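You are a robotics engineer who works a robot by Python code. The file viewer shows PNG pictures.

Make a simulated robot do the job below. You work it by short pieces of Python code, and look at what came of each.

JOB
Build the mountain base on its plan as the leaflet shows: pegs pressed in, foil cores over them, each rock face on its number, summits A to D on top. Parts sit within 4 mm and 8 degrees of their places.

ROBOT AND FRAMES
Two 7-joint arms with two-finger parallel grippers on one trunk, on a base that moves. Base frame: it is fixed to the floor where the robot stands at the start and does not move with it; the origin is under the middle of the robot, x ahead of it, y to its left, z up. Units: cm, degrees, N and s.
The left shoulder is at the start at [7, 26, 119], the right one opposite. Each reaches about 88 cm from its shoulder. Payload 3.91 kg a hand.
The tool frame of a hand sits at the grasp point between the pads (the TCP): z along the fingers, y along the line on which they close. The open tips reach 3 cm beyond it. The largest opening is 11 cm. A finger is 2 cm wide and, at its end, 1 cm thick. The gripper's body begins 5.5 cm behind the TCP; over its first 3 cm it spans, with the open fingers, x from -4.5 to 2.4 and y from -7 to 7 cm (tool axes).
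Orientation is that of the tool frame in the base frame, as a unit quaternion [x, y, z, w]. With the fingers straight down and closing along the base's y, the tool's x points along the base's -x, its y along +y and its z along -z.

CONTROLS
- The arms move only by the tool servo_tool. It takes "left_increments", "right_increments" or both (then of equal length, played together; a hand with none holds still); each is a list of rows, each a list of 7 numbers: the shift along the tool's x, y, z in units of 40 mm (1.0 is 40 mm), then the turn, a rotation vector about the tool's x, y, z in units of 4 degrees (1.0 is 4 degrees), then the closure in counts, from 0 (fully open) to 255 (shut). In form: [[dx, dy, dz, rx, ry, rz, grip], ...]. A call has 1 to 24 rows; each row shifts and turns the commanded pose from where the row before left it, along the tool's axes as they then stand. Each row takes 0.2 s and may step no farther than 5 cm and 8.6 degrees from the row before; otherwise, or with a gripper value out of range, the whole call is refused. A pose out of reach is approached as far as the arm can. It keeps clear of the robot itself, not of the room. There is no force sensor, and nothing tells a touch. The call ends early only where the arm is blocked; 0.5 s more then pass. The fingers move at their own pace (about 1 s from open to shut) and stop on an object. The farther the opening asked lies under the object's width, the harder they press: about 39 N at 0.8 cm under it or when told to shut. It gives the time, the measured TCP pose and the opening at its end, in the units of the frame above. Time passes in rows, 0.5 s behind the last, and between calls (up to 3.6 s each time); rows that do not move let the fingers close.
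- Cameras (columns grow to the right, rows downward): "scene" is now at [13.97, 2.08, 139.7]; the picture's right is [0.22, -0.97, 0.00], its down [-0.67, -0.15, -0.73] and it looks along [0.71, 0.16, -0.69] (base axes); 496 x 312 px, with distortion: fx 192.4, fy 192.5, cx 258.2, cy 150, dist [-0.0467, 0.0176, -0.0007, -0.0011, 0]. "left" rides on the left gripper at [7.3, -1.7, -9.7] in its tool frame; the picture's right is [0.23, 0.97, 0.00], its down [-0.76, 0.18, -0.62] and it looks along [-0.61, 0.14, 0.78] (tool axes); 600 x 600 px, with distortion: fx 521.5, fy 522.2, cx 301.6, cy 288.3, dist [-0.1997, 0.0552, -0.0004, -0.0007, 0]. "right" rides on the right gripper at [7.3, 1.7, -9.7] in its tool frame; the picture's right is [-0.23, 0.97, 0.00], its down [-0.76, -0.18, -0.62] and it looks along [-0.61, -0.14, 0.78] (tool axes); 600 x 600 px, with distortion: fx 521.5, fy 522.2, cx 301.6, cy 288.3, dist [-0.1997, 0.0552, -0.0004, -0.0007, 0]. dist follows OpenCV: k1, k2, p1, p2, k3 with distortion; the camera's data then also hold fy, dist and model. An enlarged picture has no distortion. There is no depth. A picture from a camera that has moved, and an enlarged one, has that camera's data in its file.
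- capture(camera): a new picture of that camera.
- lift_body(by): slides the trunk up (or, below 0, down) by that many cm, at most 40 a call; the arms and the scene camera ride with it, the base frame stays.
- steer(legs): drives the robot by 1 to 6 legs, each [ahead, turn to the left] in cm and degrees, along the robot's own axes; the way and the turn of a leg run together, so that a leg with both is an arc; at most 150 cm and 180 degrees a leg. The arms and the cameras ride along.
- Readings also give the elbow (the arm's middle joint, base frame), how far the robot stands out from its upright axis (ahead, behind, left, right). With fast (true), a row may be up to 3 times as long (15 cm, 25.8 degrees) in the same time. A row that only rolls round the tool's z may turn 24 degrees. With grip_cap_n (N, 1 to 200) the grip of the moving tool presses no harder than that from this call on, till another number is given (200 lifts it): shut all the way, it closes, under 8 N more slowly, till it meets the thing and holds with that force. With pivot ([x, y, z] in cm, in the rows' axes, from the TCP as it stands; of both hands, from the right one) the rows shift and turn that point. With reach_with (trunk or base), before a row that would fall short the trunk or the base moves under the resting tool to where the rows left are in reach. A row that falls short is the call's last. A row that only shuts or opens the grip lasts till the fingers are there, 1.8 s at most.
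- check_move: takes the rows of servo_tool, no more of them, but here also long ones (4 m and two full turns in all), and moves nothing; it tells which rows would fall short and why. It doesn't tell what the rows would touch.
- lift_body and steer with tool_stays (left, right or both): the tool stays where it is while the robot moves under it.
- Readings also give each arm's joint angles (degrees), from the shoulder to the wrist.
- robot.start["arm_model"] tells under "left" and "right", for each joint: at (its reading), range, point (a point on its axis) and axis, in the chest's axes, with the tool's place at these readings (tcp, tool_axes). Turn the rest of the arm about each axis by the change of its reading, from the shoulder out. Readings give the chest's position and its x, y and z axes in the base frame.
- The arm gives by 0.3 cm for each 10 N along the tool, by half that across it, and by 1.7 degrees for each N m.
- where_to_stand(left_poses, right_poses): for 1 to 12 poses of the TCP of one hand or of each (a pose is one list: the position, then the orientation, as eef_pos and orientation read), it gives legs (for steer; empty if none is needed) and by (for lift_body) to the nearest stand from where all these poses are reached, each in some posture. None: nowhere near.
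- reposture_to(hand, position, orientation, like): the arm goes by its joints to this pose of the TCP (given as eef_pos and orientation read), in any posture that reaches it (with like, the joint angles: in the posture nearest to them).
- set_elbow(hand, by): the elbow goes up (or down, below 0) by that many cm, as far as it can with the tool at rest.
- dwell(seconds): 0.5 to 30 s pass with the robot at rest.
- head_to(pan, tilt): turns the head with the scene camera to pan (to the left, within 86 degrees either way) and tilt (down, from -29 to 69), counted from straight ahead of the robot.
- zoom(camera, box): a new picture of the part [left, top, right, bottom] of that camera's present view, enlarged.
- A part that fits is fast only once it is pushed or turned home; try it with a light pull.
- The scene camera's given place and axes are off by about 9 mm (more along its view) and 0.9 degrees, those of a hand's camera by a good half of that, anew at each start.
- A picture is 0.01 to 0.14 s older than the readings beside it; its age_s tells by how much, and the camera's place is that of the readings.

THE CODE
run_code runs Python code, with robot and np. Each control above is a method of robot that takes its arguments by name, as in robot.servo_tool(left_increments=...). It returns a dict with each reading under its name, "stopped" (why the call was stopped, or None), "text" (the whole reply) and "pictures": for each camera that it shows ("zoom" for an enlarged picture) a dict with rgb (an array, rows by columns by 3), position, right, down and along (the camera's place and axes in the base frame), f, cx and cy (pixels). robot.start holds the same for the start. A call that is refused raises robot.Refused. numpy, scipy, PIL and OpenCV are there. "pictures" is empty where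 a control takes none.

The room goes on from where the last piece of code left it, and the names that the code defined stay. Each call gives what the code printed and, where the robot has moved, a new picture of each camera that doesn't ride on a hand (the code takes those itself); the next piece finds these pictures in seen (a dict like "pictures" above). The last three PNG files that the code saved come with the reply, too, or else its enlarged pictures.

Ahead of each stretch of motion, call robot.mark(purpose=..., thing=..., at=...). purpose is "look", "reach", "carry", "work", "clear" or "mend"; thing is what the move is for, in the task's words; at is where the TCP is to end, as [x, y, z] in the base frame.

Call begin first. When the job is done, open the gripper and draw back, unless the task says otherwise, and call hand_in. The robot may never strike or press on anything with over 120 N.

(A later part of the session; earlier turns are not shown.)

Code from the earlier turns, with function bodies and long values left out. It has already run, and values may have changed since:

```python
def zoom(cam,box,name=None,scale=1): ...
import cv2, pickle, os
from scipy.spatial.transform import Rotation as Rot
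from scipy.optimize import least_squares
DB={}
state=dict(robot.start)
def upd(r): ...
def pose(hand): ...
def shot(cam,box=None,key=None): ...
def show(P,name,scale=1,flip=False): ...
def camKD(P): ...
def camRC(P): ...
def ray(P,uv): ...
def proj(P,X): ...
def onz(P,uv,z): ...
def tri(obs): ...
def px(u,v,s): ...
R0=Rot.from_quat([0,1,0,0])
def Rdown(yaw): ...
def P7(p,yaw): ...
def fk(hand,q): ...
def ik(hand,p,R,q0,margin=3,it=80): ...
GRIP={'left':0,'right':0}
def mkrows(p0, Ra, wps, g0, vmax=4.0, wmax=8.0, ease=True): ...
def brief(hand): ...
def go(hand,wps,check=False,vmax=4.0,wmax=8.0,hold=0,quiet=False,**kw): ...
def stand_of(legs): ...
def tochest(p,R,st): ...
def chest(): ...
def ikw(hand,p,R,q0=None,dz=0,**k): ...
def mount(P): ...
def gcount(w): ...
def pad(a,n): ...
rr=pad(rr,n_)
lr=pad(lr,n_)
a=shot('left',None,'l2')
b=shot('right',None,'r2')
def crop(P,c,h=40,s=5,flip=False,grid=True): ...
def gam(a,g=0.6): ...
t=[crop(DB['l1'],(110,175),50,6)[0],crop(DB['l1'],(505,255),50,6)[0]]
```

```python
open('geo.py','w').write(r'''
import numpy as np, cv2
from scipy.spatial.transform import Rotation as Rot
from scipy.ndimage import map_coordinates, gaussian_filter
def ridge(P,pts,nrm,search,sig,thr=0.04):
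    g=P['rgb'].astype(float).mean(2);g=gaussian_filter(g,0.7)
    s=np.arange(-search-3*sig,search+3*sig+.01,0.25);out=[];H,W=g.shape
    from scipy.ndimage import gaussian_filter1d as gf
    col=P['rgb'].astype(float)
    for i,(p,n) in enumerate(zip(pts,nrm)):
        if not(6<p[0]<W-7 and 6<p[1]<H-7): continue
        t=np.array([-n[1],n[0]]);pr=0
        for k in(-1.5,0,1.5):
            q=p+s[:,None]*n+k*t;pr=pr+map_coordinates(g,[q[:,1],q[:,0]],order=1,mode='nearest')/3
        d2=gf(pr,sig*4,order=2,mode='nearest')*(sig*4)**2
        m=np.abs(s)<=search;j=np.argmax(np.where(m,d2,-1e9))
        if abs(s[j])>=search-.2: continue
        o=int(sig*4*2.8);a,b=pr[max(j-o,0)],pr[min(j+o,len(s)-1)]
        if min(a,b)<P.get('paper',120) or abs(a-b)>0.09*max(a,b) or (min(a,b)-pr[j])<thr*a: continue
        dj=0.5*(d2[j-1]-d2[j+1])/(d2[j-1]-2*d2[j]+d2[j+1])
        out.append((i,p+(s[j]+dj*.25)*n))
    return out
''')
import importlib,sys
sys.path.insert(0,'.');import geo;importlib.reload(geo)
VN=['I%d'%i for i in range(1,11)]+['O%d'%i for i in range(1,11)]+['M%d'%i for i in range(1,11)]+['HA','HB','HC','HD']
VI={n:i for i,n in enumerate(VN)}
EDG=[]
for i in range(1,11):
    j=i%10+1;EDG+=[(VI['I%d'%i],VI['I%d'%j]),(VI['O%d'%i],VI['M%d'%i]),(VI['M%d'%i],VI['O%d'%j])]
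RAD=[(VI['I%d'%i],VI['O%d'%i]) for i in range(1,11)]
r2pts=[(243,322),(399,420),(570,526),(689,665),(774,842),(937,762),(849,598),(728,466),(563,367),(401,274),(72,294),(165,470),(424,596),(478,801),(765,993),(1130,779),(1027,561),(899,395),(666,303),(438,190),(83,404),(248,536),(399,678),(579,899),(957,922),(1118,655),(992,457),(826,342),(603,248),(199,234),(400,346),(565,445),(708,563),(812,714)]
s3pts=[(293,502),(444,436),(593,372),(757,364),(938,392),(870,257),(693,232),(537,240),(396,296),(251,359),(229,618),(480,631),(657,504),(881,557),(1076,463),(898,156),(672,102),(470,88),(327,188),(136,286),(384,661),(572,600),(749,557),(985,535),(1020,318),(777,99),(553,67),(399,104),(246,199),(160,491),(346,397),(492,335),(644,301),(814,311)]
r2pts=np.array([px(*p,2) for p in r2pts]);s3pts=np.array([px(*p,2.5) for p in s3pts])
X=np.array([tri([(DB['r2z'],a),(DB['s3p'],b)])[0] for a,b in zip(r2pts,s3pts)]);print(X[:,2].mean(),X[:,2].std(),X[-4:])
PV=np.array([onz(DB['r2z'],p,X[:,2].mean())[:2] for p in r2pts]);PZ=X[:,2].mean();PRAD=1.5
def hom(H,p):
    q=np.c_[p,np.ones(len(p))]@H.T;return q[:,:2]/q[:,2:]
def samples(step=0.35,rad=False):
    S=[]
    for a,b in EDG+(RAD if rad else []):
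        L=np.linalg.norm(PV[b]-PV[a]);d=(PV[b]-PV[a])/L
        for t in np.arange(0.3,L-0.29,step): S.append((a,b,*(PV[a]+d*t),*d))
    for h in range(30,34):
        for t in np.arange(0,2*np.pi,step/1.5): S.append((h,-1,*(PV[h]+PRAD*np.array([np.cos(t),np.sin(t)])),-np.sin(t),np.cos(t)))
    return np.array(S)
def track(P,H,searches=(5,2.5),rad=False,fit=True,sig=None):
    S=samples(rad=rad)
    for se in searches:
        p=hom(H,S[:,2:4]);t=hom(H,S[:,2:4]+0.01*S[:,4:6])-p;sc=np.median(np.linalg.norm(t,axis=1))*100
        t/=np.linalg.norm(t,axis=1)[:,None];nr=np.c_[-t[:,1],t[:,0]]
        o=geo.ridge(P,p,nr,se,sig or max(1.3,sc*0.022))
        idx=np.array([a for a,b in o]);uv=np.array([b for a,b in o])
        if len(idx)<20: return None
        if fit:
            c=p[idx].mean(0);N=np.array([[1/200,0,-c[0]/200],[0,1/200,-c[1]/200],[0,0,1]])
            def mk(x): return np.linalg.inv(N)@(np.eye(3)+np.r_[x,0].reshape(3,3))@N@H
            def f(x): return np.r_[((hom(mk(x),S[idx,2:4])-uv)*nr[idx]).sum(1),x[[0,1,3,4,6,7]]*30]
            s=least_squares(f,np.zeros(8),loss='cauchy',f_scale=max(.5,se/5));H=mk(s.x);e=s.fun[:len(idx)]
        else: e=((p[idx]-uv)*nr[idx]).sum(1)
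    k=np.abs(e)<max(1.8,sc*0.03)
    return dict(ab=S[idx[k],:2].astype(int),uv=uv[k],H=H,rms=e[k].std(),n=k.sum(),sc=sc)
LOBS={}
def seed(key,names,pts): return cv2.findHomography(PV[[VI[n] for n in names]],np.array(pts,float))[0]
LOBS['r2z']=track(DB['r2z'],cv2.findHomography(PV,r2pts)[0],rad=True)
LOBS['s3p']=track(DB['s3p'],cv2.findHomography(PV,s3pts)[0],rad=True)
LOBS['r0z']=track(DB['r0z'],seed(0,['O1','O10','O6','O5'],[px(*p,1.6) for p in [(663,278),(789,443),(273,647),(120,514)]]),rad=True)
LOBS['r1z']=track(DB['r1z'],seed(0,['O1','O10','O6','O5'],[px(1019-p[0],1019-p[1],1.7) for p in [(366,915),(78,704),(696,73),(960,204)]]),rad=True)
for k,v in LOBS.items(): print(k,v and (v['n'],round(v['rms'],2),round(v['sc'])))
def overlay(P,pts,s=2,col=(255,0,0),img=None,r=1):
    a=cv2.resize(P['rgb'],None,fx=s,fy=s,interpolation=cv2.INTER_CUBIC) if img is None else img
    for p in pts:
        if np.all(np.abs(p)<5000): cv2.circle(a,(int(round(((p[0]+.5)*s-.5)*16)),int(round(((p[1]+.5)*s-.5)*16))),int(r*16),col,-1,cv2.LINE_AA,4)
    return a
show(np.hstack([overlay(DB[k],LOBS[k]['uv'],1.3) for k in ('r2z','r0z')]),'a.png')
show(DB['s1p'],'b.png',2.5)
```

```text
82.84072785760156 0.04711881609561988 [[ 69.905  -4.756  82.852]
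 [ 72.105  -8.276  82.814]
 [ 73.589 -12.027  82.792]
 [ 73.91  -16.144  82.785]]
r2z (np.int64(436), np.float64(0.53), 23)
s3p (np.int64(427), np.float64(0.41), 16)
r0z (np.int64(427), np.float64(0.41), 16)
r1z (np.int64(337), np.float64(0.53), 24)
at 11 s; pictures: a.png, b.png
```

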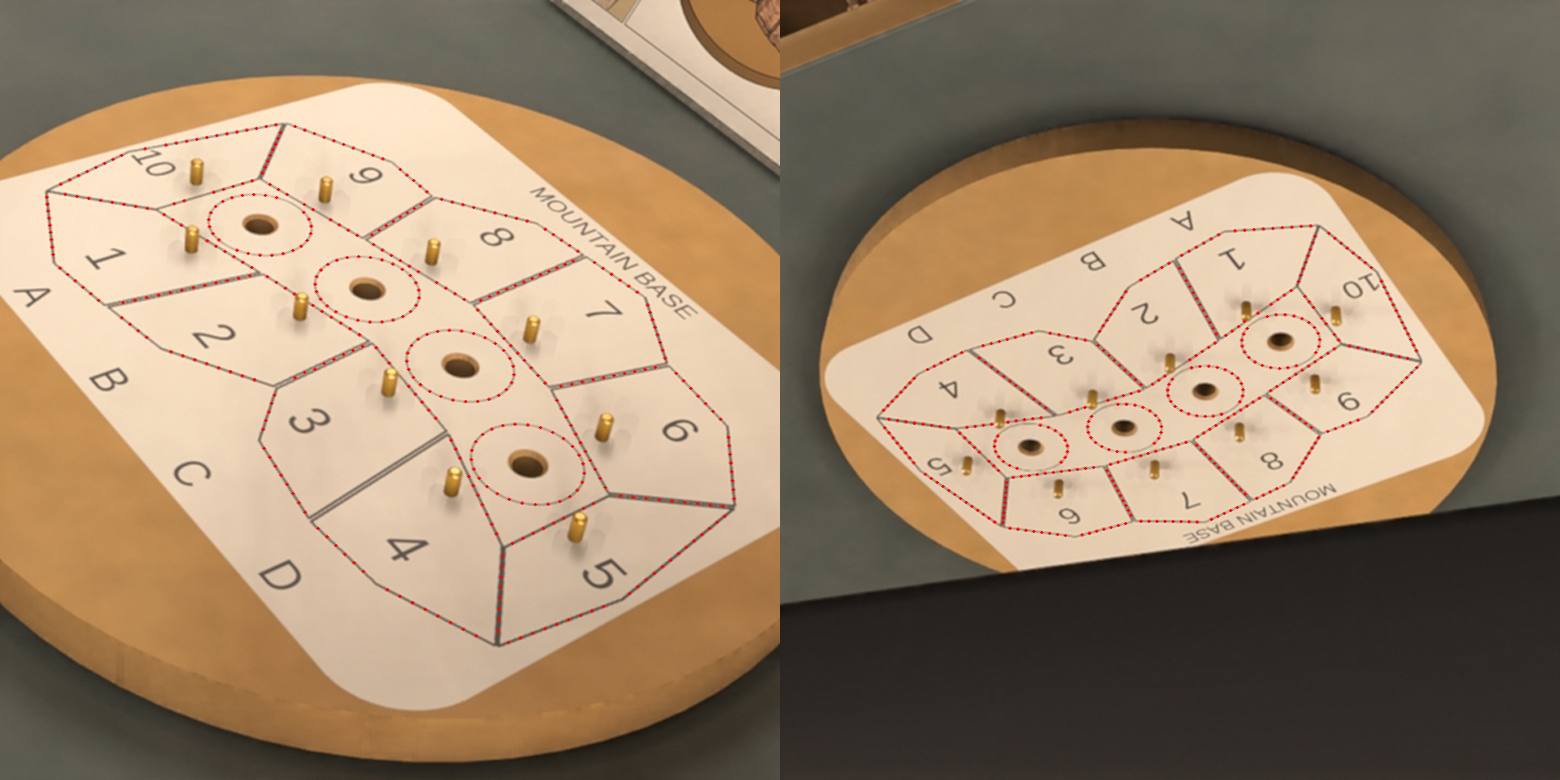

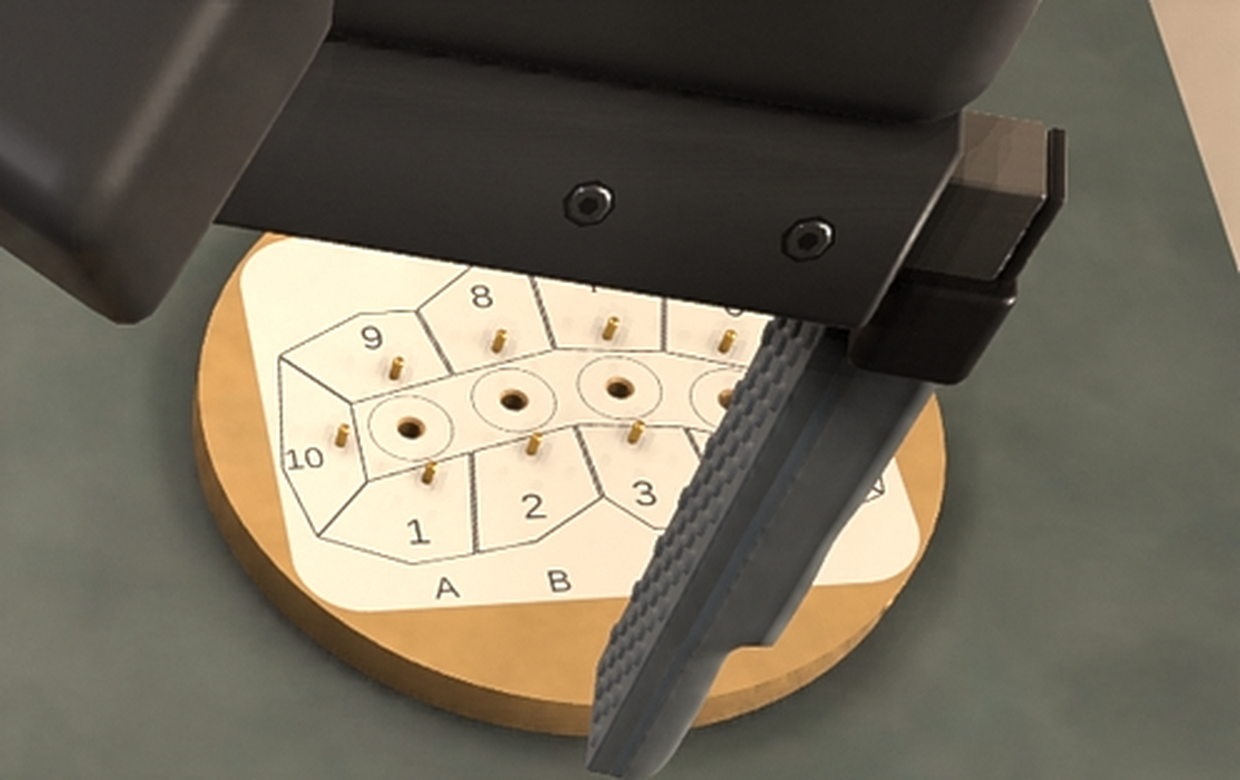

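```python
LOBS['s1p']=track(DB['s1p'],seed(0,['O1','O10','I8','O3'],[px(*p,2.5) for p in [(318,535),(279,358),(553,349),(604,496)]]),rad=True)
NOM={'left':(np.array([7.3,-1.72,-9.7]),Rot.concatenate([mount(DB[k])[1] for k in('l0','l1','l2')]).mean()),
     'right':(np.array([7.3,1.7,-9.75]),Rot.concatenate([mount(DB[k])[1] for k in('r0','r1','r2')]).mean()),
     'scene':(np.zeros(3),Rot.identity())}
MC={c:np.zeros(6) for c in NOM};SC={}
def skey(P): return (P['cam'],)+tuple(np.round(P['position'],2))+tuple(np.round(P['along'],4))
def sbase(P):
    if '_b' not in P:
        Rc=Rot.from_matrix(np.stack([P['right'],P['down'],P['along']],1));C=np.array(P['position'],float)
        if P['cam']=='scene': P['_b']=(Rc.as_matrix(),C)
        else:
            t,Rn=NOM[P['cam']];R=Rot.concatenate([Rc*Rn.inv(),P['tR']]).mean()
            P['_b']=(R.as_matrix(),(P['tp']+C-R.apply(t))/2)
    return P['_b']
def rod(w): return cv2.Rodrigues(np.asarray(w,float))[0]
NOMM={c:v[1].as_matrix() for c,v in NOM.items()}
def toolRC(P,sc=None):
    R,p=sbase(P);sc=SC.get(skey(P),np.zeros(6)) if sc is None else sc
    return rod(sc[:3])@R,p+sc[3:]
def mountRC(cam,mc=None):
    mc=MC[cam] if mc is None else mc
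    return NOMM[cam]@rod(mc[:3]),NOM[cam][0]+mc[3:]
def camRC(P,sc=None,mc=None):
    if 'RC' in P: return P['RC']
    R,p=toolRC(P,sc);Rm,t=mountRC(P['cam'],mc)
    return R@Rm,p+R@t
def norm(P,uv):
    K,D=camKD(P);return cv2.undistortPointsIter(np.array(uv,float).reshape(-1,1,2),K,D,None,None,(3,50,1e-9))[:,0]
POBS=[];PTS={};FOBS=[];FP=np.array([0.9,0.06,3.0]);ZGRP={}
def addp(key,scale,flip=False,sig=1.0,**pts):
    P=DB[key];h,w=P['rgb'].shape[:2]
    for n,p in pts.items():
        u,v=px(*p,scale)
        if flip:u,v=w-1-u,h-1-v
        POBS.append((key,n,norm(P,(u,v))[0],sig/P['f']))
def BA(fixplan=False,verbose=True,keys=None):
    global PV,PZ,PRAD,FP
    lob={k:v for k,v in LOBS.items() if v and (keys is None or k in keys)};pob=[o for o in POBS if keys is None or o[0] in keys]
    ks=sorted(set(lob)|{o[0] for o in pob});st={}
    for k in ks: st.setdefault(skey(DB[k]),DB[k])
    sk=list(st);si={k:sk.index(skey(DB[k])) for k in ks};cams=list(NOM)
    names=sorted({o[1] for o in pob if sum(q[1]==o[1] for q in pob)>1});pob=[o for o in pob if o[1] in names]
    for n in names:
        if n not in PTS:
            A=np.zeros((3,3));b=np.zeros(3)
            for k,m,x,s in pob:
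                if m==n:
                    R,C=camRC(DB[k]);d=R@np.r_[x,1];d/=np.linalg.norm(d);M=np.eye(3)-np.outer(d,d);A+=M;b+=M@C
            PTS[n]=np.linalg.solve(A,b)
    x0=np.r_[np.concatenate([MC[c] for c in cams]),FP,PZ,PRAD,PV.ravel(),np.concatenate([SC.get(k,np.zeros(6)) for k in sk]),np.concatenate([PTS[n] for n in names])]
    o1=91;o2=o1+6*len(sk)
    ln={k:np.c_[norm(DB[k],v['uv']),np.ones(len(v['uv']))] for k,v in lob.items()}
    pk=np.array([si[o[0]] for o in pob]);pn=np.array([names.index(o[1]) for o in pob]);pu=np.array([o[2] for o in pob]);ps=np.array([o[3] for o in pob])
    zg=[[names.index(n) for n in g if n in names] for g in ZGRP.values()]
    def f(x,parts=False):
        mc={c:x[6*i:6*i+6] for i,c in enumerate(cams)};fp=x[18:21];z,rad=x[21:23];pv=x[23:91].reshape(-1,2)
        sc=x[o1:o2].reshape(-1,6);X=x[o2:].reshape(-1,3)
        RC=[camRC(st[k],sc[i],mc[k[0]]) for i,k in enumerate(sk)];out={}
        for k,v in lob.items():
            R,C=RC[si[k]];d=ln[k]@R.T;q=C[:2]+d[:,:2]*((z-C[2])/d[:,2:])
            a=pv[v['ab'][:,0]];b=pv[v['ab'][:,1]];t=b-a;t/=np.linalg.norm(t,axis=1)[:,None]+1e-9;w=q-a
            out[k]=np.where(v['ab'][:,1]<0,np.linalg.norm(w,axis=1)-rad,w[:,0]*t[:,1]-w[:,1]*t[:,0])/0.03
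        Rs=np.array([r[0] for r in RC])[pk];Cs=np.array([r[1] for r in RC])[pk]
        Y=np.einsum('nij,ni->nj',Rs,X[pn]-Cs);e=(Y[:,:2]/Y[:,2:]-pu)/ps[:,None]
        out['pts']=(e/(1+(e/3)**2)**.25).ravel()
        Rm,t=mountRC('left',mc['left']);fo=[]
        for w,sx,sy,u,s in FOBS:
            Y=(np.array([sx*fp[0],sy*(w/2+fp[1]),fp[2]])-t)@Rm;fo+=list((Y[:2]/Y[2]-u)/s)
        out['fing']=np.array(fo)
        out['st']=(sc/([np.radians(.12)]*3+[.05]*3)).ravel()
        out['mc']=np.r_[x[:12]/np.tile([np.radians(.35)]*3+[.35]*3,2),x[12:18]/([np.radians(.55)]*3+[.6]*3),(fp-[.9,.05,3])/[.15,.05,.15],(pv-PV).ravel()/1.0]
        out['z']=np.concatenate([[]]+[(X[g,2]-X[g,2].mean())/0.03 for g in zg if len(g)>1])
        return out if parts else np.concatenate(list(out.values()))
    x=x0.copy()
    for it in range(6):
        r=f(x);J=np.empty((len(r),len(x)))
        for i in range(len(x)):
            y=x.copy();y[i]+=1e-5;J[:,i]=(f(y)-r)/1e-5
        Hs=J.T@J;dx=-np.linalg.solve(Hs+1e-6*np.eye(len(x)),J.T@r);x+=dx
        if np.abs(dx).max()<2e-3:break
    sd=np.sqrt(np.diag(np.linalg.inv(Hs)));o=f(x,True)
    for i,c in enumerate(cams): MC[c]=x[6*i:6*i+6].copy()
    FP=x[18:21].copy();PZ,PRAD=x[21:23];PV=x[23:91].reshape(-1,2).copy()
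    for i,k in enumerate(sk): SC[k]=x[o1+6*i:o1+6*i+6].copy()
    for i,n in enumerate(names): PTS[n]=x[o2+3*i:o2+3*i+3].copy()
    if verbose:
        print({k:round(float(np.sqrt(np.mean(v**2))),2) for k,v in o.items() if len(v)})
        for i,c in enumerate(cams): print(c,np.degrees(MC[c][:3]),MC[c][3:],'sd',np.degrees(sd[6*i:6*i+3]),sd[6*i+3:6*i+6])
        print('FP',FP,'PZ',round(PZ,3),round(sd[21],3),'rad',round(PRAD,3),'holes',PV[30:].ravel(),sd[83:85])
        e=o['pts'].reshape(-1,2);print('bad',[(pob[i][0],pob[i][1],e[i].round(1)) for i in range(len(e)) if np.abs(e[i]).max()>2.2])
for key,uv,w,sx,sy,s in [('l2fa',(405,146),3.48,1,-1,3),('l2fb',(225,104),3.48,1,1,3),('l2fb',(97,428),3.48,-1,1,6),('l1',(117.4,146.4),11,1,-1,.6),('l1',(116.25,208.75),11,-1,-1,2),('l1',(506.6,228.1),11,1,1,.6),('l1',(478.4,277.9),11,-1,1,1)]:
    FOBS.append((w,sx,sy,norm(DB[key],uv)[0],s/DB[key]['f']))
addp('l2z',2,True,T1=(1021,292),T2=(799,426),T3=(547,578),K1=(922,455),K2=(720,583),K3=(493,728),K4=(238,891),RA=(170,1029),RB=(84,893),RC=(1050,455))
addp('l2fa',1,sig=3,T4=(397,191))
addp('s1a',2.5,T4=(328,403),T3=(511,436),T2=(696,468),T1=(884,502),K4=(451,534),K3=(625,565),K2=(799,597),K1=(976,629),RA=(361,556),RC=(1031,680),RD=(1063,606))
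addp('s0a',2,T4=(382,292),T3=(508,314),T2=(635,337),T1=(766,360),K4=(440,373),K3=(561,395),K2=(684,417),K1=(810,441),RA=(369,390),RC=(842,478),RD=(881,425))
addp('l0z',1.6,T1=(406,397),T2=(540,423),T3=(669,445),K1=(397,336),K2=(519,361),K3=(637,386),RD=(339,350),RA=(810,391))
ZGRP['rack']=['K1','K2','K3','K4','RA','RB','RC','RD']
addp('r2z',2,P1=(296,352),P2=(463,455),P3=(601,571),P4=(699,724),P5=(891,793),P6=(933,640),P7=(821,490),P8=(668,371),P9=(502,275),P10=(303,248))
addp('s3p',2.5,P1=(385,476),P2=(537,409),P3=(686,374),P4=(856,385),P5=(936,302),P6=(786,203),P7=(613,194),P8=(455,228),P9=(310,287),P10=(243,416))
addp('r1z',1.7,True,P1=(432,672),P2=(529,505),P3=(636,377),P4=(771,277),P5=(791,165),P6=(630,177),P7=(483,277),P10=(265,735))
BA()
for k,v in PTS.items(): print(k,v)
```

```text
{'r2z': 13.68, 's3p': 10.8, 'r0z': 10.82, 'r1z': 10.35, 's1p': 11.75, 'pts': 7.6, 'fing': 3.75, 'st': 31.78, 'mc': 19.91, 'z': 0.66}
left [ 5.884 -2.688 -0.589] [-1.262  0.683  1.501] sd [0.234 0.168 0.104] [0.061 0.047 0.14 ]
right [10.811  5.875 -0.878] [ -5.085 -18.626  12.809] sd [0.145 0.159 0.112] [0.105 0.075 0.092]
scene [-12.52  -15.798   5.077] [27.136  2.81  20.337] sd [0.157 0.134 0.127] [0.085 0.102 0.141]
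FP [0.91  0.056 5.097] PZ 97.917 0.094 rad -0.113 holes [ 46.937 -17.608  47.577 -18.644  47.966 -19.713  48.015 -20.871] [0.103 0.061]
bad [('l2z', 'T1', array([5.8, 0.3])), ('l2z', 'T2', array([2.3, 0.2])), ('l2z', 'T3', array([ 0.8, -2.3])), ('l2z', 'K1', array([4.4, 2.9])), ('l2z', 'RA', array([ 1.1, -2.2])), ('l2z', 'RC', array([1.2, 5. ])), ('l2fa', 'T4', array([-0.3, -4. ])), ('s1a', 'T3', array([-2.7,  0.1])), ('s1a', 'T2', array([-3.9,  1.2])), ('s1a', 'T1', array([-4.4,  1. ])), ('s1a', 'K3', array([-4.2,  1.5])), ('s1a', 'K2', array([-5.1,  2.8])), ('s1a', 'K1', array([-5.3,  3.2])), ('s1a', 'RC', array([-4.9,  6. ])), ('s1a', 'RD', array([-4.5,  3.8])), ('s0a', 'T4', array([-0.4, -2.8])), ('s0a', 'T2', array([-1.2, -2.5])), ('s0a', 'T1', array([-0.8, -3.2])), ('s0a', 'K4', array([ 2.3, -2.9])), ('s0a', 'K3', array([-0.7, -2.8])), ('s0a', 'K2', array([-1.7, -2.5])), ('s0a', 'K1', array([-1.3, -3.3])), ('s0a', 'RA', array([ 2.6, -0.9])), ('s0a', 'RC', array([1.3, 2.6])), ('s0a', 'RD', array([-1.1, -3.4])), ('l0z', 'T1', array([-15.7,  -4.7])), ('l0z', 'T2', array([-14.9,  -4.4])), ('l0z', 'T3', array([-13.2,  -1.6])), ('l0z', 'K1', array([-12.7,  -1.9])), ('l0z', 'K2', array([-11.5,  -1.9])), ('l0z', 'K3', array([-9.5, -0.3])), ('l0z', 'RD', array([-12.9,  -3.2])), ('l0z', 'RA', array([-4.2,  3.1])), ('r2z', 'P1', array([11.8, 10.4])), ('r2z', 'P2', array([14.4, 10.6])), ('r2z', 'P3', array([15.5, 13.3])), ('r2z', 'P4', array([16.1, 13.8])), ('r2z', 'P5', array([14.6, 13. ])), ('r2z', 'P6', array([13. , 11.8])), ('r2z', 'P7', array([11.3,  9.9])), ('r2z', 'P8', array([ 9.8, 15.4])), ('r2z', 'P9', array([ 6.8, 14.7])), ('r2z', 'P10', array([10.2,  8.6])), ('s3p', 'P1', array([ -7.4, -13. ])), ('s3p', 'P2', array([ -2.5, -12.6])), ('s3p', 'P3', array([  0.9, -12.2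])), ('s3p', 'P4', array([  1.3, -11.6])), ('s3p', 'P5', array([-1.1, -9.9])), ('s3p', 'P6', array([-2.4, -9.7])), ('s3p', 'P7', array([ -5.2, -10.1])), ('s3p', 'P8', array([ 5.3, -8.7])), ('s3p', 'P9', array([-0.6, -8.9])), ('s3p', 'P10', array([ -8.6, -12.6])), ('r1z', 'P1', array([13.4,  8.8])), ('r1z', 'P2', array([10.7, 11.7])), ('r1z', 'P3', array([ 9.2, 11.6])), ('r1z', 'P4', array([ 8.5, 11.4])), ('r1z', 'P5', array([7.6, 9.2])), ('r1z', 'P6', array([7.6, 7.6])), ('r1z', 'P7', array([9.4, 6.2])), ('r1z', 'P10', array([14.3,  6.4]))]
K1 [51.504 41.896 71.992]
K2 [51.265 48.449 71.993]
K3 [51.142 55.174 72.003]
K4 [51.04  62.008 72.015]
P1 [ 47.455 -17.017  97.251]
P10 [ 47.723 -15.673  97.316]
P2 [ 48.006 -18.578  97.52 ]
P3 [ 48.333 -19.769  97.412]
P4 [ 48.267 -21.032  97.494]
P5 [ 48.681 -21.566  97.59 ]
P6 [ 49.325 -20.456  97.57 ]
P7 [ 49.345 -19.002  97.582]
P8 [ 48.91  -18.081  97.209]
P9 [ 48.355 -16.655  97.081]
RA [49.494 64.758 72.047]
RC [49.923 38.725 72.01 ]
RD [52.67  39.206 71.982]
T1 [52.456 40.662 76.432]
T2 [52.244 47.237 76.45 ]
T3 [52.132 54.214 76.397]
T4 [52.109 61.532 76.427]
at 11 s; pictures: none, as the robot has not moved
```

```python
def BA(verbose=True,keys=None):
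    global PV,PZ,PRAD,FP
    lob={k:v for k,v in LOBS.items() if v and (keys is None or k in keys)};pob=[o for o in POBS if keys is None or o[0] in keys]
    ks=sorted(set(lob)|{o[0] for o in pob});st={}
    for k in ks: st.setdefault(skey(DB[k]),DB[k])
    sk=list(st);si={k:sk.index(skey(DB[k])) for k in ks};cams=list(NOM)
    names=sorted({o[1] for o in pob if len({si[q[0]] for q in pob if q[1]==o[1]})>1});pob=[o for o in pob if o[1] in names]
    for n in names:
        if n not in PTS:
            A=np.zeros((3,3));b=np.zeros(3)
            for k,m,x,s in pob:
                if m==n:
                    R,C=camRC(DB[k]);d=R@np.r_[x,1];d/=np.linalg.norm(d);M=np.eye(3)-np.outer(d,d);A+=M;b+=M@C
            PTS[n]=np.linalg.solve(A,b)
    x0=np.r_[np.concatenate([MC[c] for c in cams]),FP,PZ,PRAD,PV.ravel(),np.concatenate([SC.get(k,np.zeros(6)) for k in sk]),np.concatenate([PTS[n] for n in names])]
    o1=91;o2=o1+6*len(sk)
    ln={k:np.c_[norm(DB[k],v['uv']),np.ones(len(v['uv']))] for k,v in lob.items()}
    pk=np.array([si[o[0]] for o in pob]);pn=np.array([names.index(o[1]) for o in pob]);pu=np.array([o[2] for o in pob]);ps=np.array([o[3] for o in pob])
    zg=[[names.index(n) for n in g if n in names] for g in ZGRP.values()]
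    def f(x,parts=False):
        mc={c:x[6*i:6*i+6] for i,c in enumerate(cams)};fp=x[18:21];z,rad=x[21:23];pv=x[23:91].reshape(-1,2)
        sc=x[o1:o2].reshape(-1,6);X=x[o2:].reshape(-1,3)
        RC=[camRC(st[k],sc[i],mc[k[0]]) for i,k in enumerate(sk)];out={}
        for k,v in lob.items():
            R,C=RC[si[k]];d=ln[k]@R.T;lam=((z-C[2])/d[:,2:]);q=C[:2]+d[:,:2]*lam
            a=pv[v['ab'][:,0]];b=pv[v['ab'][:,1]];t=b-a;t/=np.linalg.norm(t,axis=1)[:,None]+1e-9;w=q-a
            e=np.where(v['ab'][:,1]<0,np.linalg.norm(w,axis=1)-rad,w[:,0]*t[:,1]-w[:,1]*t[:,0])/lam[:,0]*DB[k]['f']/1.0
            out[k]=e/(1+(e/2)**2)**.25
        Rs=np.array([r[0] for r in RC])[pk];Cs=np.array([r[1] for r in RC])[pk]
        Y=np.einsum('nij,ni->nj',Rs,X[pn]-Cs);e=(Y[:,:2]/Y[:,2:]-pu)/ps[:,None]
        out['pts']=(e/(1+(e/3)**2)**.25).ravel()
        Rm,t=mountRC('left',mc['left']);fo=[]
        for w,sx,sy,u,s in FOBS:
            Y=(np.array([sx*fp[0],sy*(w/2+fp[1]),fp[2]])-t)@Rm;fo+=list((Y[:2]/Y[2]-u)/s)
        out['fing']=np.array(fo)
        out['st']=(sc/([np.radians(.12)]*3+[.05]*3)).ravel()
        out['mc']=np.r_[x[:12]/np.tile([np.radians(.35)]*3+[.35]*3,2),x[12:18]/([np.radians(.55)]*3+[.6]*3),(fp-[.9,.05,3])/[.15,.05,.15],(pv-PV).ravel()/5.0]
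        out['z']=np.concatenate([[]]+[(X[g,2]-X[g,2].mean())/0.03 for g in zg if len(g)>1])
        return out if parts else np.concatenate(list(out.values()))
    x=x0.copy()
    for it in range(15):
        r=f(x);J=np.empty((len(r),len(x)))
        for i in range(len(x)):
            y=x.copy();y[i]+=1e-6;J[:,i]=(f(y)-r)/1e-6
        Hs=J.T@J;dx=-np.linalg.solve(Hs+1e-6*np.eye(len(x)),J.T@r);c0=r@r
        for s in (1,.6,.3,.1,.03):
            r1=f(x+s*dx)
            if r1@r1<c0: break
        x+=s*dx
        if np.abs(s*dx).max()<2e-3:break
    sd=np.sqrt(np.diag(np.linalg.inv(Hs)));o=f(x,True)
    for i,c in enumerate(cams): MC[c]=x[6*i:6*i+6].copy()
    FP=x[18:21].copy();PZ,PRAD=x[21:23];PV=x[23:91].reshape(-1,2).copy()
    for i,k in enumerate(sk): SC[k]=x[o1+6*i:o1+6*i+6].copy()
    for i,n in enumerate(names): PTS[n]=x[o2+3*i:o2+3*i+3].copy()
    if verbose:
        print(it,{k:round(float(np.sqrt(np.mean(v**2))),2) for k,v in o.items() if len(v)})
        for i,c in enumerate(cams): print(c,np.degrees(MC[c][:3]),MC[c][3:],'sd',np.degrees(sd[6*i:6*i+3]),sd[6*i+3:6*i+6])
        print('FP',FP,'PZ',round(PZ,3),round(sd[21],3),'rad',round(PRAD,3),'holes',PV[30:].ravel(),sd[83:85])
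        e=o['pts'].reshape(-1,2);print('bad',[(pob[i][0],pob[i][1],e[i].round(1)) for i in range(len(e)) if np.abs(e[i]).max()>2.2][:12])
MC={c:np.zeros(6) for c in NOM};SC={};PTS={};FP=np.array([0.9,0.06,3.0]);PZ=82.84;PRAD=1.5
PV=np.array([onz(DB['r2z'],p,PZ)[:2] for p in r2pts])
BA()
for k,v in PTS.items(): print(k,v)
for k,v in SC.items(): print(k[0],np.degrees(v[:3]),v[3:])
```

```text
12 {'r2z': 0.11, 's3p': 0.07, 'r0z': 0.1, 'r1z': 0.1, 's1p': 0.1, 'pts': 0.46, 'fing': 0.55, 'st': 0.21, 'mc': 0.34, 'z': 0.34}
left [-0.261  0.166  0.019] [-0.02  -0.424  0.114] sd [0.199 0.144 0.092] [0.053 0.041 0.126]
right [ 0.041  0.116 -0.127] [ 0.674  0.101 -0.011] sd [0.094 0.098 0.087] [0.118 0.147 0.101]
scene [-0.164  0.18   0.151] [ 0.116 -0.846 -0.208] sd [0.115 0.115 0.093] [0.17  0.108 0.128]
FP [0.967 0.093 3.063] PZ 83.77 0.16 rad 1.515 holes [ 69.896  -4.965  72.065  -8.475  73.516 -12.204  73.82  -16.283] [0.231 0.105]
bad []
K1 [50.235 48.604 84.066]
K2 [50.187 53.599 84.069]
K3 [50.135 58.602 84.062]
K4 [50.052 63.601 84.062]
P1 [67.564 -5.836 84.496]
P10 [68.576 -2.56  84.499]
P2 [69.706 -9.35  84.522]
P3 [ 71.077 -12.879  84.524]
P4 [ 71.377 -16.81   84.518]
P5 [ 73.878 -19.042  84.556]
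P6 [ 76.203 -15.798  84.554]
P7 [ 75.9   -11.553  84.535]
P8 [74.404 -7.564 84.508]
P9 [72.219 -4.018 84.516]
RA [48.872 65.581 84.05 ]
RC [49.044 46.602 84.038]
RD [51.398 46.621 84.062]
T1 [50.27  48.588 88.382]
T2 [50.211 53.597 88.401]
T3 [50.145 58.577 88.396]
T4 [50.17  63.662 88.325]
left [-0.008 -0.026 -0.01 ] [ 0.011 -0.014  0.006]
left [ 0.016  0.003 -0.033] [-0.01   0.004 -0.015]
right [ 0.04  -0.011 -0.015] [ 0.013 -0.007 -0.   ]
right [ 0.01   0.033 -0.017] [-0.038  0.015  0.01 ]
right [-0.059 -0.03   0.022] [ 0.019  0.002 -0.009]
scene [ 0.002  0.005 -0.007] [-0.003 -0.005  0.002]
scene [0.003 0.006 0.001] [-0.004  0.006  0.007]
scene [-0.006 -0.001 -0.007] [ 0.013 -0.002 -0.001]
at 11 s; pictures: none, as the robot has not moved
```

```python
def cur():
    P=shot('left');R,p=toolRC(P);return p,Rot.from_matrix(R)
def go(wps,hand='left',check=False,vmax=4.5,wmax=8.3,hold=0,quiet=False,start=None,**kw):
    p0,Ra=start if start is not None else (cur() if hand=='left' else pose(hand))
    rows=mkrows(p0,Ra,wps,GRIP[hand],vmax,wmax)
    rows+=[[0,0,0,0,0,0,rows[-1][6]]]*hold
    if check:
        if len(rows)>24: rows=mkrows(p0,Ra,wps,GRIP[hand],vmax*2.2,wmax*2.2,False)
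        r=robot.check_move(**{hand+'_increments':rows});print(len(rows),r['text']);return r
    for i in range(0,len(rows),24):
        r=upd(robot.servo_tool(**{hand+'_increments':rows[i:i+24]},**kw))
        GRIP[hand]=rows[i:i+24][-1][6]
        if r['stopped']: print('STOPPED',r['stopped']);break
    if not quiet: brief(hand)
    return r
def grip(g,**kw):
    r=upd(robot.servo_tool(left_increments=[[0,0,0,0,0,0,int(g)]],**kw));GRIP['left']=int(g);brief('left');return r
def box(cam,X,h):
    P=shot(cam);u,v=proj(P,X)[0];H,W=P['rgb'].shape[:2];hx=h*W/H
    u=np.clip(u,hx,W-hx);v=np.clip(v,h,H-h);return [u-hx,v-h,u+hx,v+h]
def look(cam,X,h,key=None): return shot(cam,box(cam,X,h),key)
L=DB['l2'];print([onz(L,(599-u,599-v),82.5) for u,v in [(193,466),(320,397)]])
pg=np.array([50.1,63.62,88.85])
robot.mark(purpose='reach',thing='peg',at=pg.tolist())
go([(pg+[0,0,4.5],Rdown(-45),gcount(2.6)),(pg,Rdown(-45),None,2.0)])
P=look('left',pg-[0,0,2],110,'l3z');shot('left',None,'l3')
R,p=toolRC(P);print(p)
im=overlay(P,proj(P,np.array([PTS['T4'],PTS['K4'],PTS['RA'],PTS['RB'] if 'RB' in PTS else PTS['RA']])),1.5,r=3)
im=overlay(P,proj(P,np.array([p+R@[0,0,z] for z in np.arange(0,5,.5)])),1.5,(0,255,0),im,2)
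show(im,'a.png',1,True)
```

```text
[array([54.247, 70.062, 82.5  ]), array([54.228, 62.012, 82.5  ])]
left p [50.13 63.38 88.8 ] yaw,pitch,roll [-45.028   0.      0.   ] w 2.59 q [67.2, 136.1, -104.2, 108.2, -56.4, 6.4, 44.7] stopped None
[50.179 63.458 88.806]
at 12 s; pictures: scene, a.png
```

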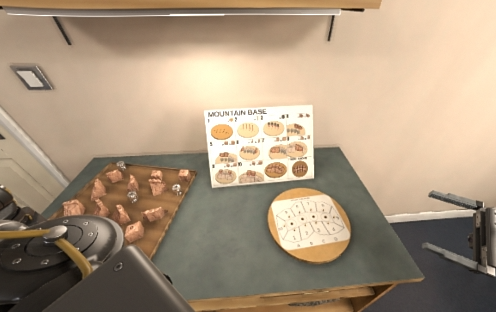

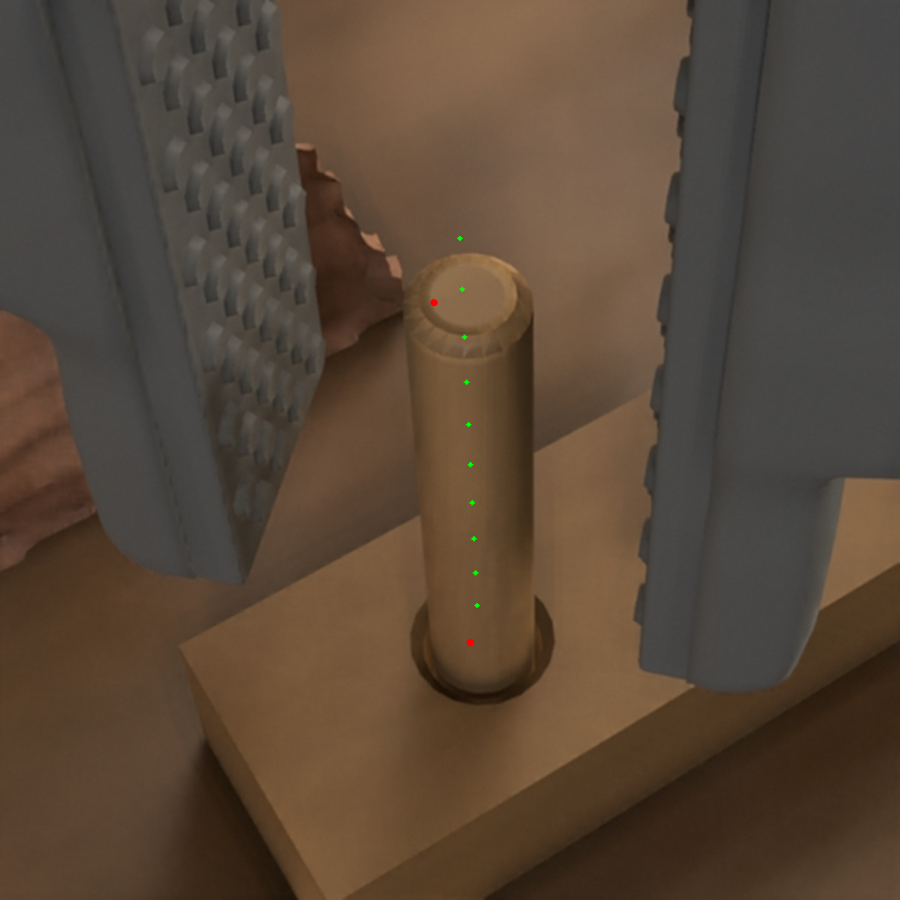

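```python
addp('l3z',1.5,True,T4=(469,295),K4=(482,638),RB=(180,649),sig=2)
POBS[:]=[o for o in POBS if o[0]!='l2fa']
def Ryab(y,a=0,b=0): return Rot.from_euler('z',y,degrees=True)*Rot.from_rotvec([a,b,0],degrees=True)*R0
def yab(R,near=None):
    Q=R*R0.inv();x,y,z,w=Q.as_quat();yaw=np.degrees(2*np.arctan2(z,w))
    near=YAW[0] if near is None else near
    yaw=(yaw-near+180)%360-180+near
    a,b,_=(Rot.from_euler('z',-yaw,degrees=True)*Q).as_rotvec(degrees=True)
    return np.array([yaw,a,b])
YAW=[-45.]
def W(p,o,g=None,v=4.8,r=8):
    o=np.atleast_1d(np.array(o,float));o=np.r_[o,0,0][:3]
    return dict(p=np.array(p,float),o=o,g=g,v=v,r=r)
def plan(wps,start=None,wmax=8.4,acc=1.6,g0=None):
    p0,Ra=start if start is not None else cur()
    V=[np.r_[p0,yab(Ra),GRIP['left'] if g0 is None else g0,wps[0]['v']]]
    for w in wps: V.append(np.r_[w['p'],w['o'],V[-1][6] if w['g'] is None else w['g'],w['v']])
    V=np.array(V);D=[]
    def seg(a,b,v,n=30):
        for t in np.linspace(0,1,n): D.append(np.r_[(a+(b-a)*t)[:7],v])
    def ln(a,b): return max(np.linalg.norm(a[:3]-b[:3]),np.linalg.norm(a[3:6]-b[3:6])*.5,1e-6)
    last=V[0]
    for i in range(1,len(V)-1):
        r=wps[i-1]['r'];la=ln(V[i-1],V[i]);lb=ln(V[i],V[i+1])
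        fa=min(r/la,.5);fb=min(r/lb,.5)
        A=V[i]+(V[i-1]-V[i])*fa;B=V[i]+(V[i+1]-V[i])*fb
        seg(last,A,V[i][7])
        for t in np.linspace(0,1,30): D.append(np.r_[((1-t)**2*A+2*t*(1-t)*V[i]+t*t*B)[:7],V[i][7]*(1-t)+V[i+1][7]*t])
        last=B
    seg(last,V[-1],V[-1][7]);D=np.array(D)
    dp=np.linalg.norm(np.diff(D[:,:3],axis=0),axis=1);dr=np.linalg.norm(np.diff(D[:,3:6],axis=0),axis=1)
    ds=np.maximum(dp,dr*4.8/wmax)+1e-9;s=np.r_[0,np.cumsum(ds)];sm=(s[1:]+s[:-1])/2
    vl=np.minimum(np.where(dp>1e-9,D[1:,7]*ds/(dp+1e-12),4.8),4.8)
    vl=np.minimum(vl,np.sqrt(1+2*acc*2*np.minimum(sm,s[-1]-sm)))
    tt_=np.r_[0,np.cumsum(ds/vl)];n=max(1,int(np.ceil(tt_[-1]-.02)))
    Q=np.array([np.interp(np.linspace(0,tt_[-1],n+1)[1:],tt_,D[:,k]) for k in range(7)]).T
    rows=[];p=p0;R=Ra
    for q in Q:
        RR=Ryab(*q[3:6])
        rows.append([float(x) for x in R.inv().apply(q[:3]-p)/4]+[float(x) for x in np.degrees((R.inv()*RR).as_rotvec())/4]+[int(round(q[6]))]);p=q[:3];R=RR
    return rows,Q
def run(wps,pre=None,check=False,start=None,quiet=False,g0=None,post=0,**kw):
    rows,Q=plan(wps,start,g0=g0 if pre is None else pre)
    if pre is not None: rows=[[0,0,0,0,0,0,int(pre)]]+rows
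    rows+=[[0,0,0,0,0,0,rows[-1][6]]]*post
    if check:
        rr=rows
        while len(rr)>24:
            # merge pairs of rows for the check
            m=[]
            for i in range(0,len(rr),2):
                if i+1==len(rr): m.append(rr[i]);continue
                a,b=rr[i],rr[i+1];Ra=Rot.from_rotvec(np.array(a[3:6])*4,degrees=True);Rb=Rot.from_rotvec(np.array(b[3:6])*4,degrees=True)
                m.append([float(x) for x in np.array(a[:3])+Ra.apply(b[:3])]+[float(x) for x in (Ra*Rb).as_rotvec(degrees=True)/4]+[b[6]])
            rr=m
        t=robot.check_move(left_increments=rr)['text'];print(len(rows),'rows:',t);return t.startswith('every row is in reach')
    nch=int(np.ceil(len(rows)/24));sz=int(np.ceil(len(rows)/nch))
    for i in range(0,len(rows),sz):
        r=upd(robot.servo_tool(left_increments=rows[i:i+sz],**kw));GRIP['left']=rows[i:i+sz][-1][6]
        if r['stopped']: print('STOPPED',r['stopped'],r['text']);break
    YAW[0]=yab(pose('left')[1],Q[-1][3])[0] if not r['stopped'] else yab(pose('left')[1],Q[min(i+sz,len(Q))-1][3])[0]
    if not quiet: brief('left')
    return r
def safe(wps,**kw):
    if run(wps,check=True,**{k:v for k,v in kw.items() if k in('pre','start','g0')}): return run(wps,**kw)
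    print('NOT RUN')
p,R=cur()
robot.mark(purpose='carry',thing='peg',at=[73.8,-16.3,89])
run([W(p+[0,0,4.0],yab(R),v=2.0)],pre=255)
P=look('left',p+[0,0,4-3],110,'l4z');shot('left',None,'l4')
R,p=toolRC(P);print(p)
im=overlay(P,proj(P,np.array([p+R@[0,0,z] for z in np.arange(0,7,.5)])),1.5,(0,255,0),None,2)
show(im,'a.png',1,True)
```

```text
left p [50.07 63.46 92.85] yaw,pitch,roll [-44.922   0.      0.   ] w 0.68 q [63.6, 138.9, -97.1, 109.9, -60.1, 10.3, 45.3] stopped None
[50.023 63.54  92.86 ]
at 14 s; pictures: scene, a.png
```

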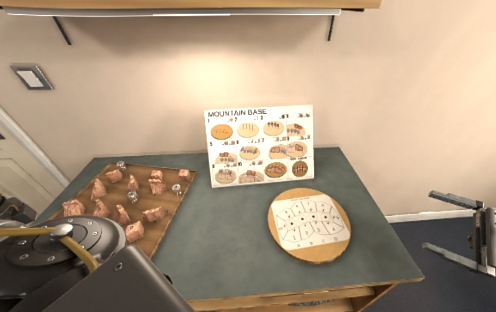

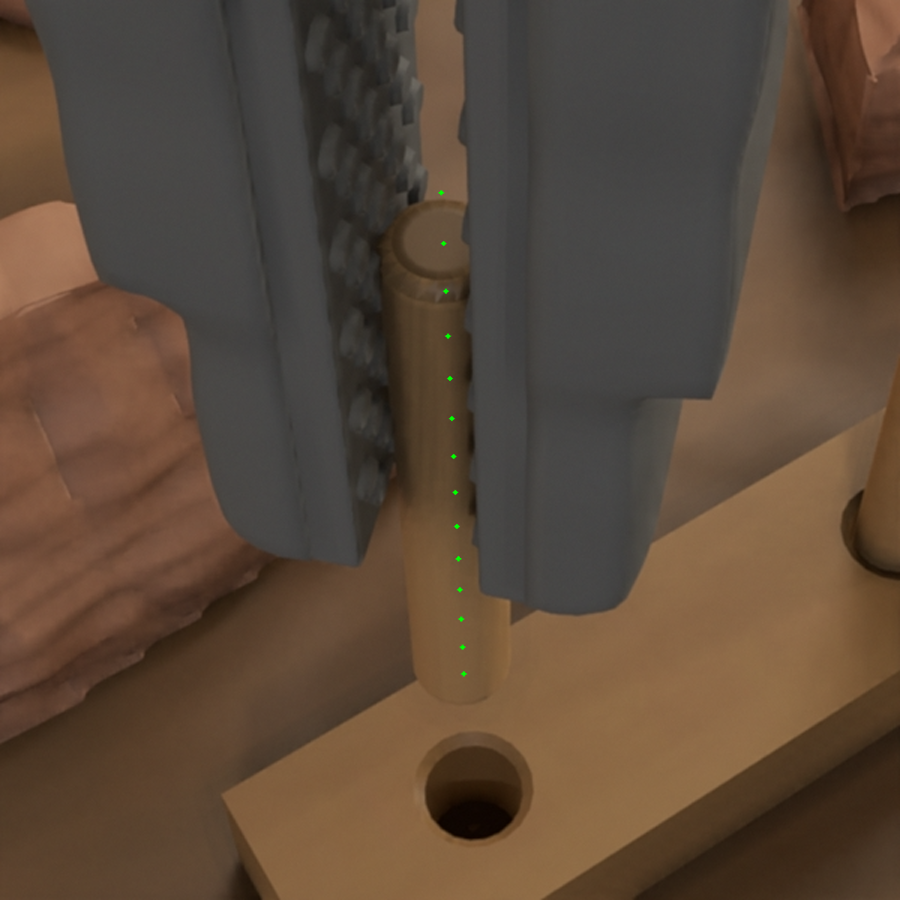

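```python
addp('l4z',1.5,True,K4=(473,788),RB=(222,795),sig=2)
def hole(n): return np.r_[PV[VI['H'+n]],PZ]
h=hole('D')
robot.mark(purpose='carry',thing='peg',at=(h+[0,0,7.9]).tolist())
safe([W([50.5,63.3,99],-45,r=4),W([66,47,100],-56,r=15),W([73.5,20,100],-72,r=20),W(h+[0,0,13.5],-90,r=4),W(h+[0,0,7.9],-90,v=3)])
a=shot('left',None,'l5');b=look('right',h+[0,0,2],60,'r5z');c=look('scene',h+[0,0,2],26,'s5z')
show(a,'a.png',1.5,True);show(b,'b.png',1.5);show(c,'c.png',2)
```

```text
22 rows: left hand would fall short: row 17, 18, 19, 20, 21, 22 (row 17: joint 1, 2 at its end (1 is at the shoulder); short by 2.3 cm and 1.0 degrees; another posture of the arm reaches the last pose; with reach_with the robot looks for a place from which the rows are in reach)
NOT RUN
at 14 s; pictures: scene, a.png, b.png, c.png
```

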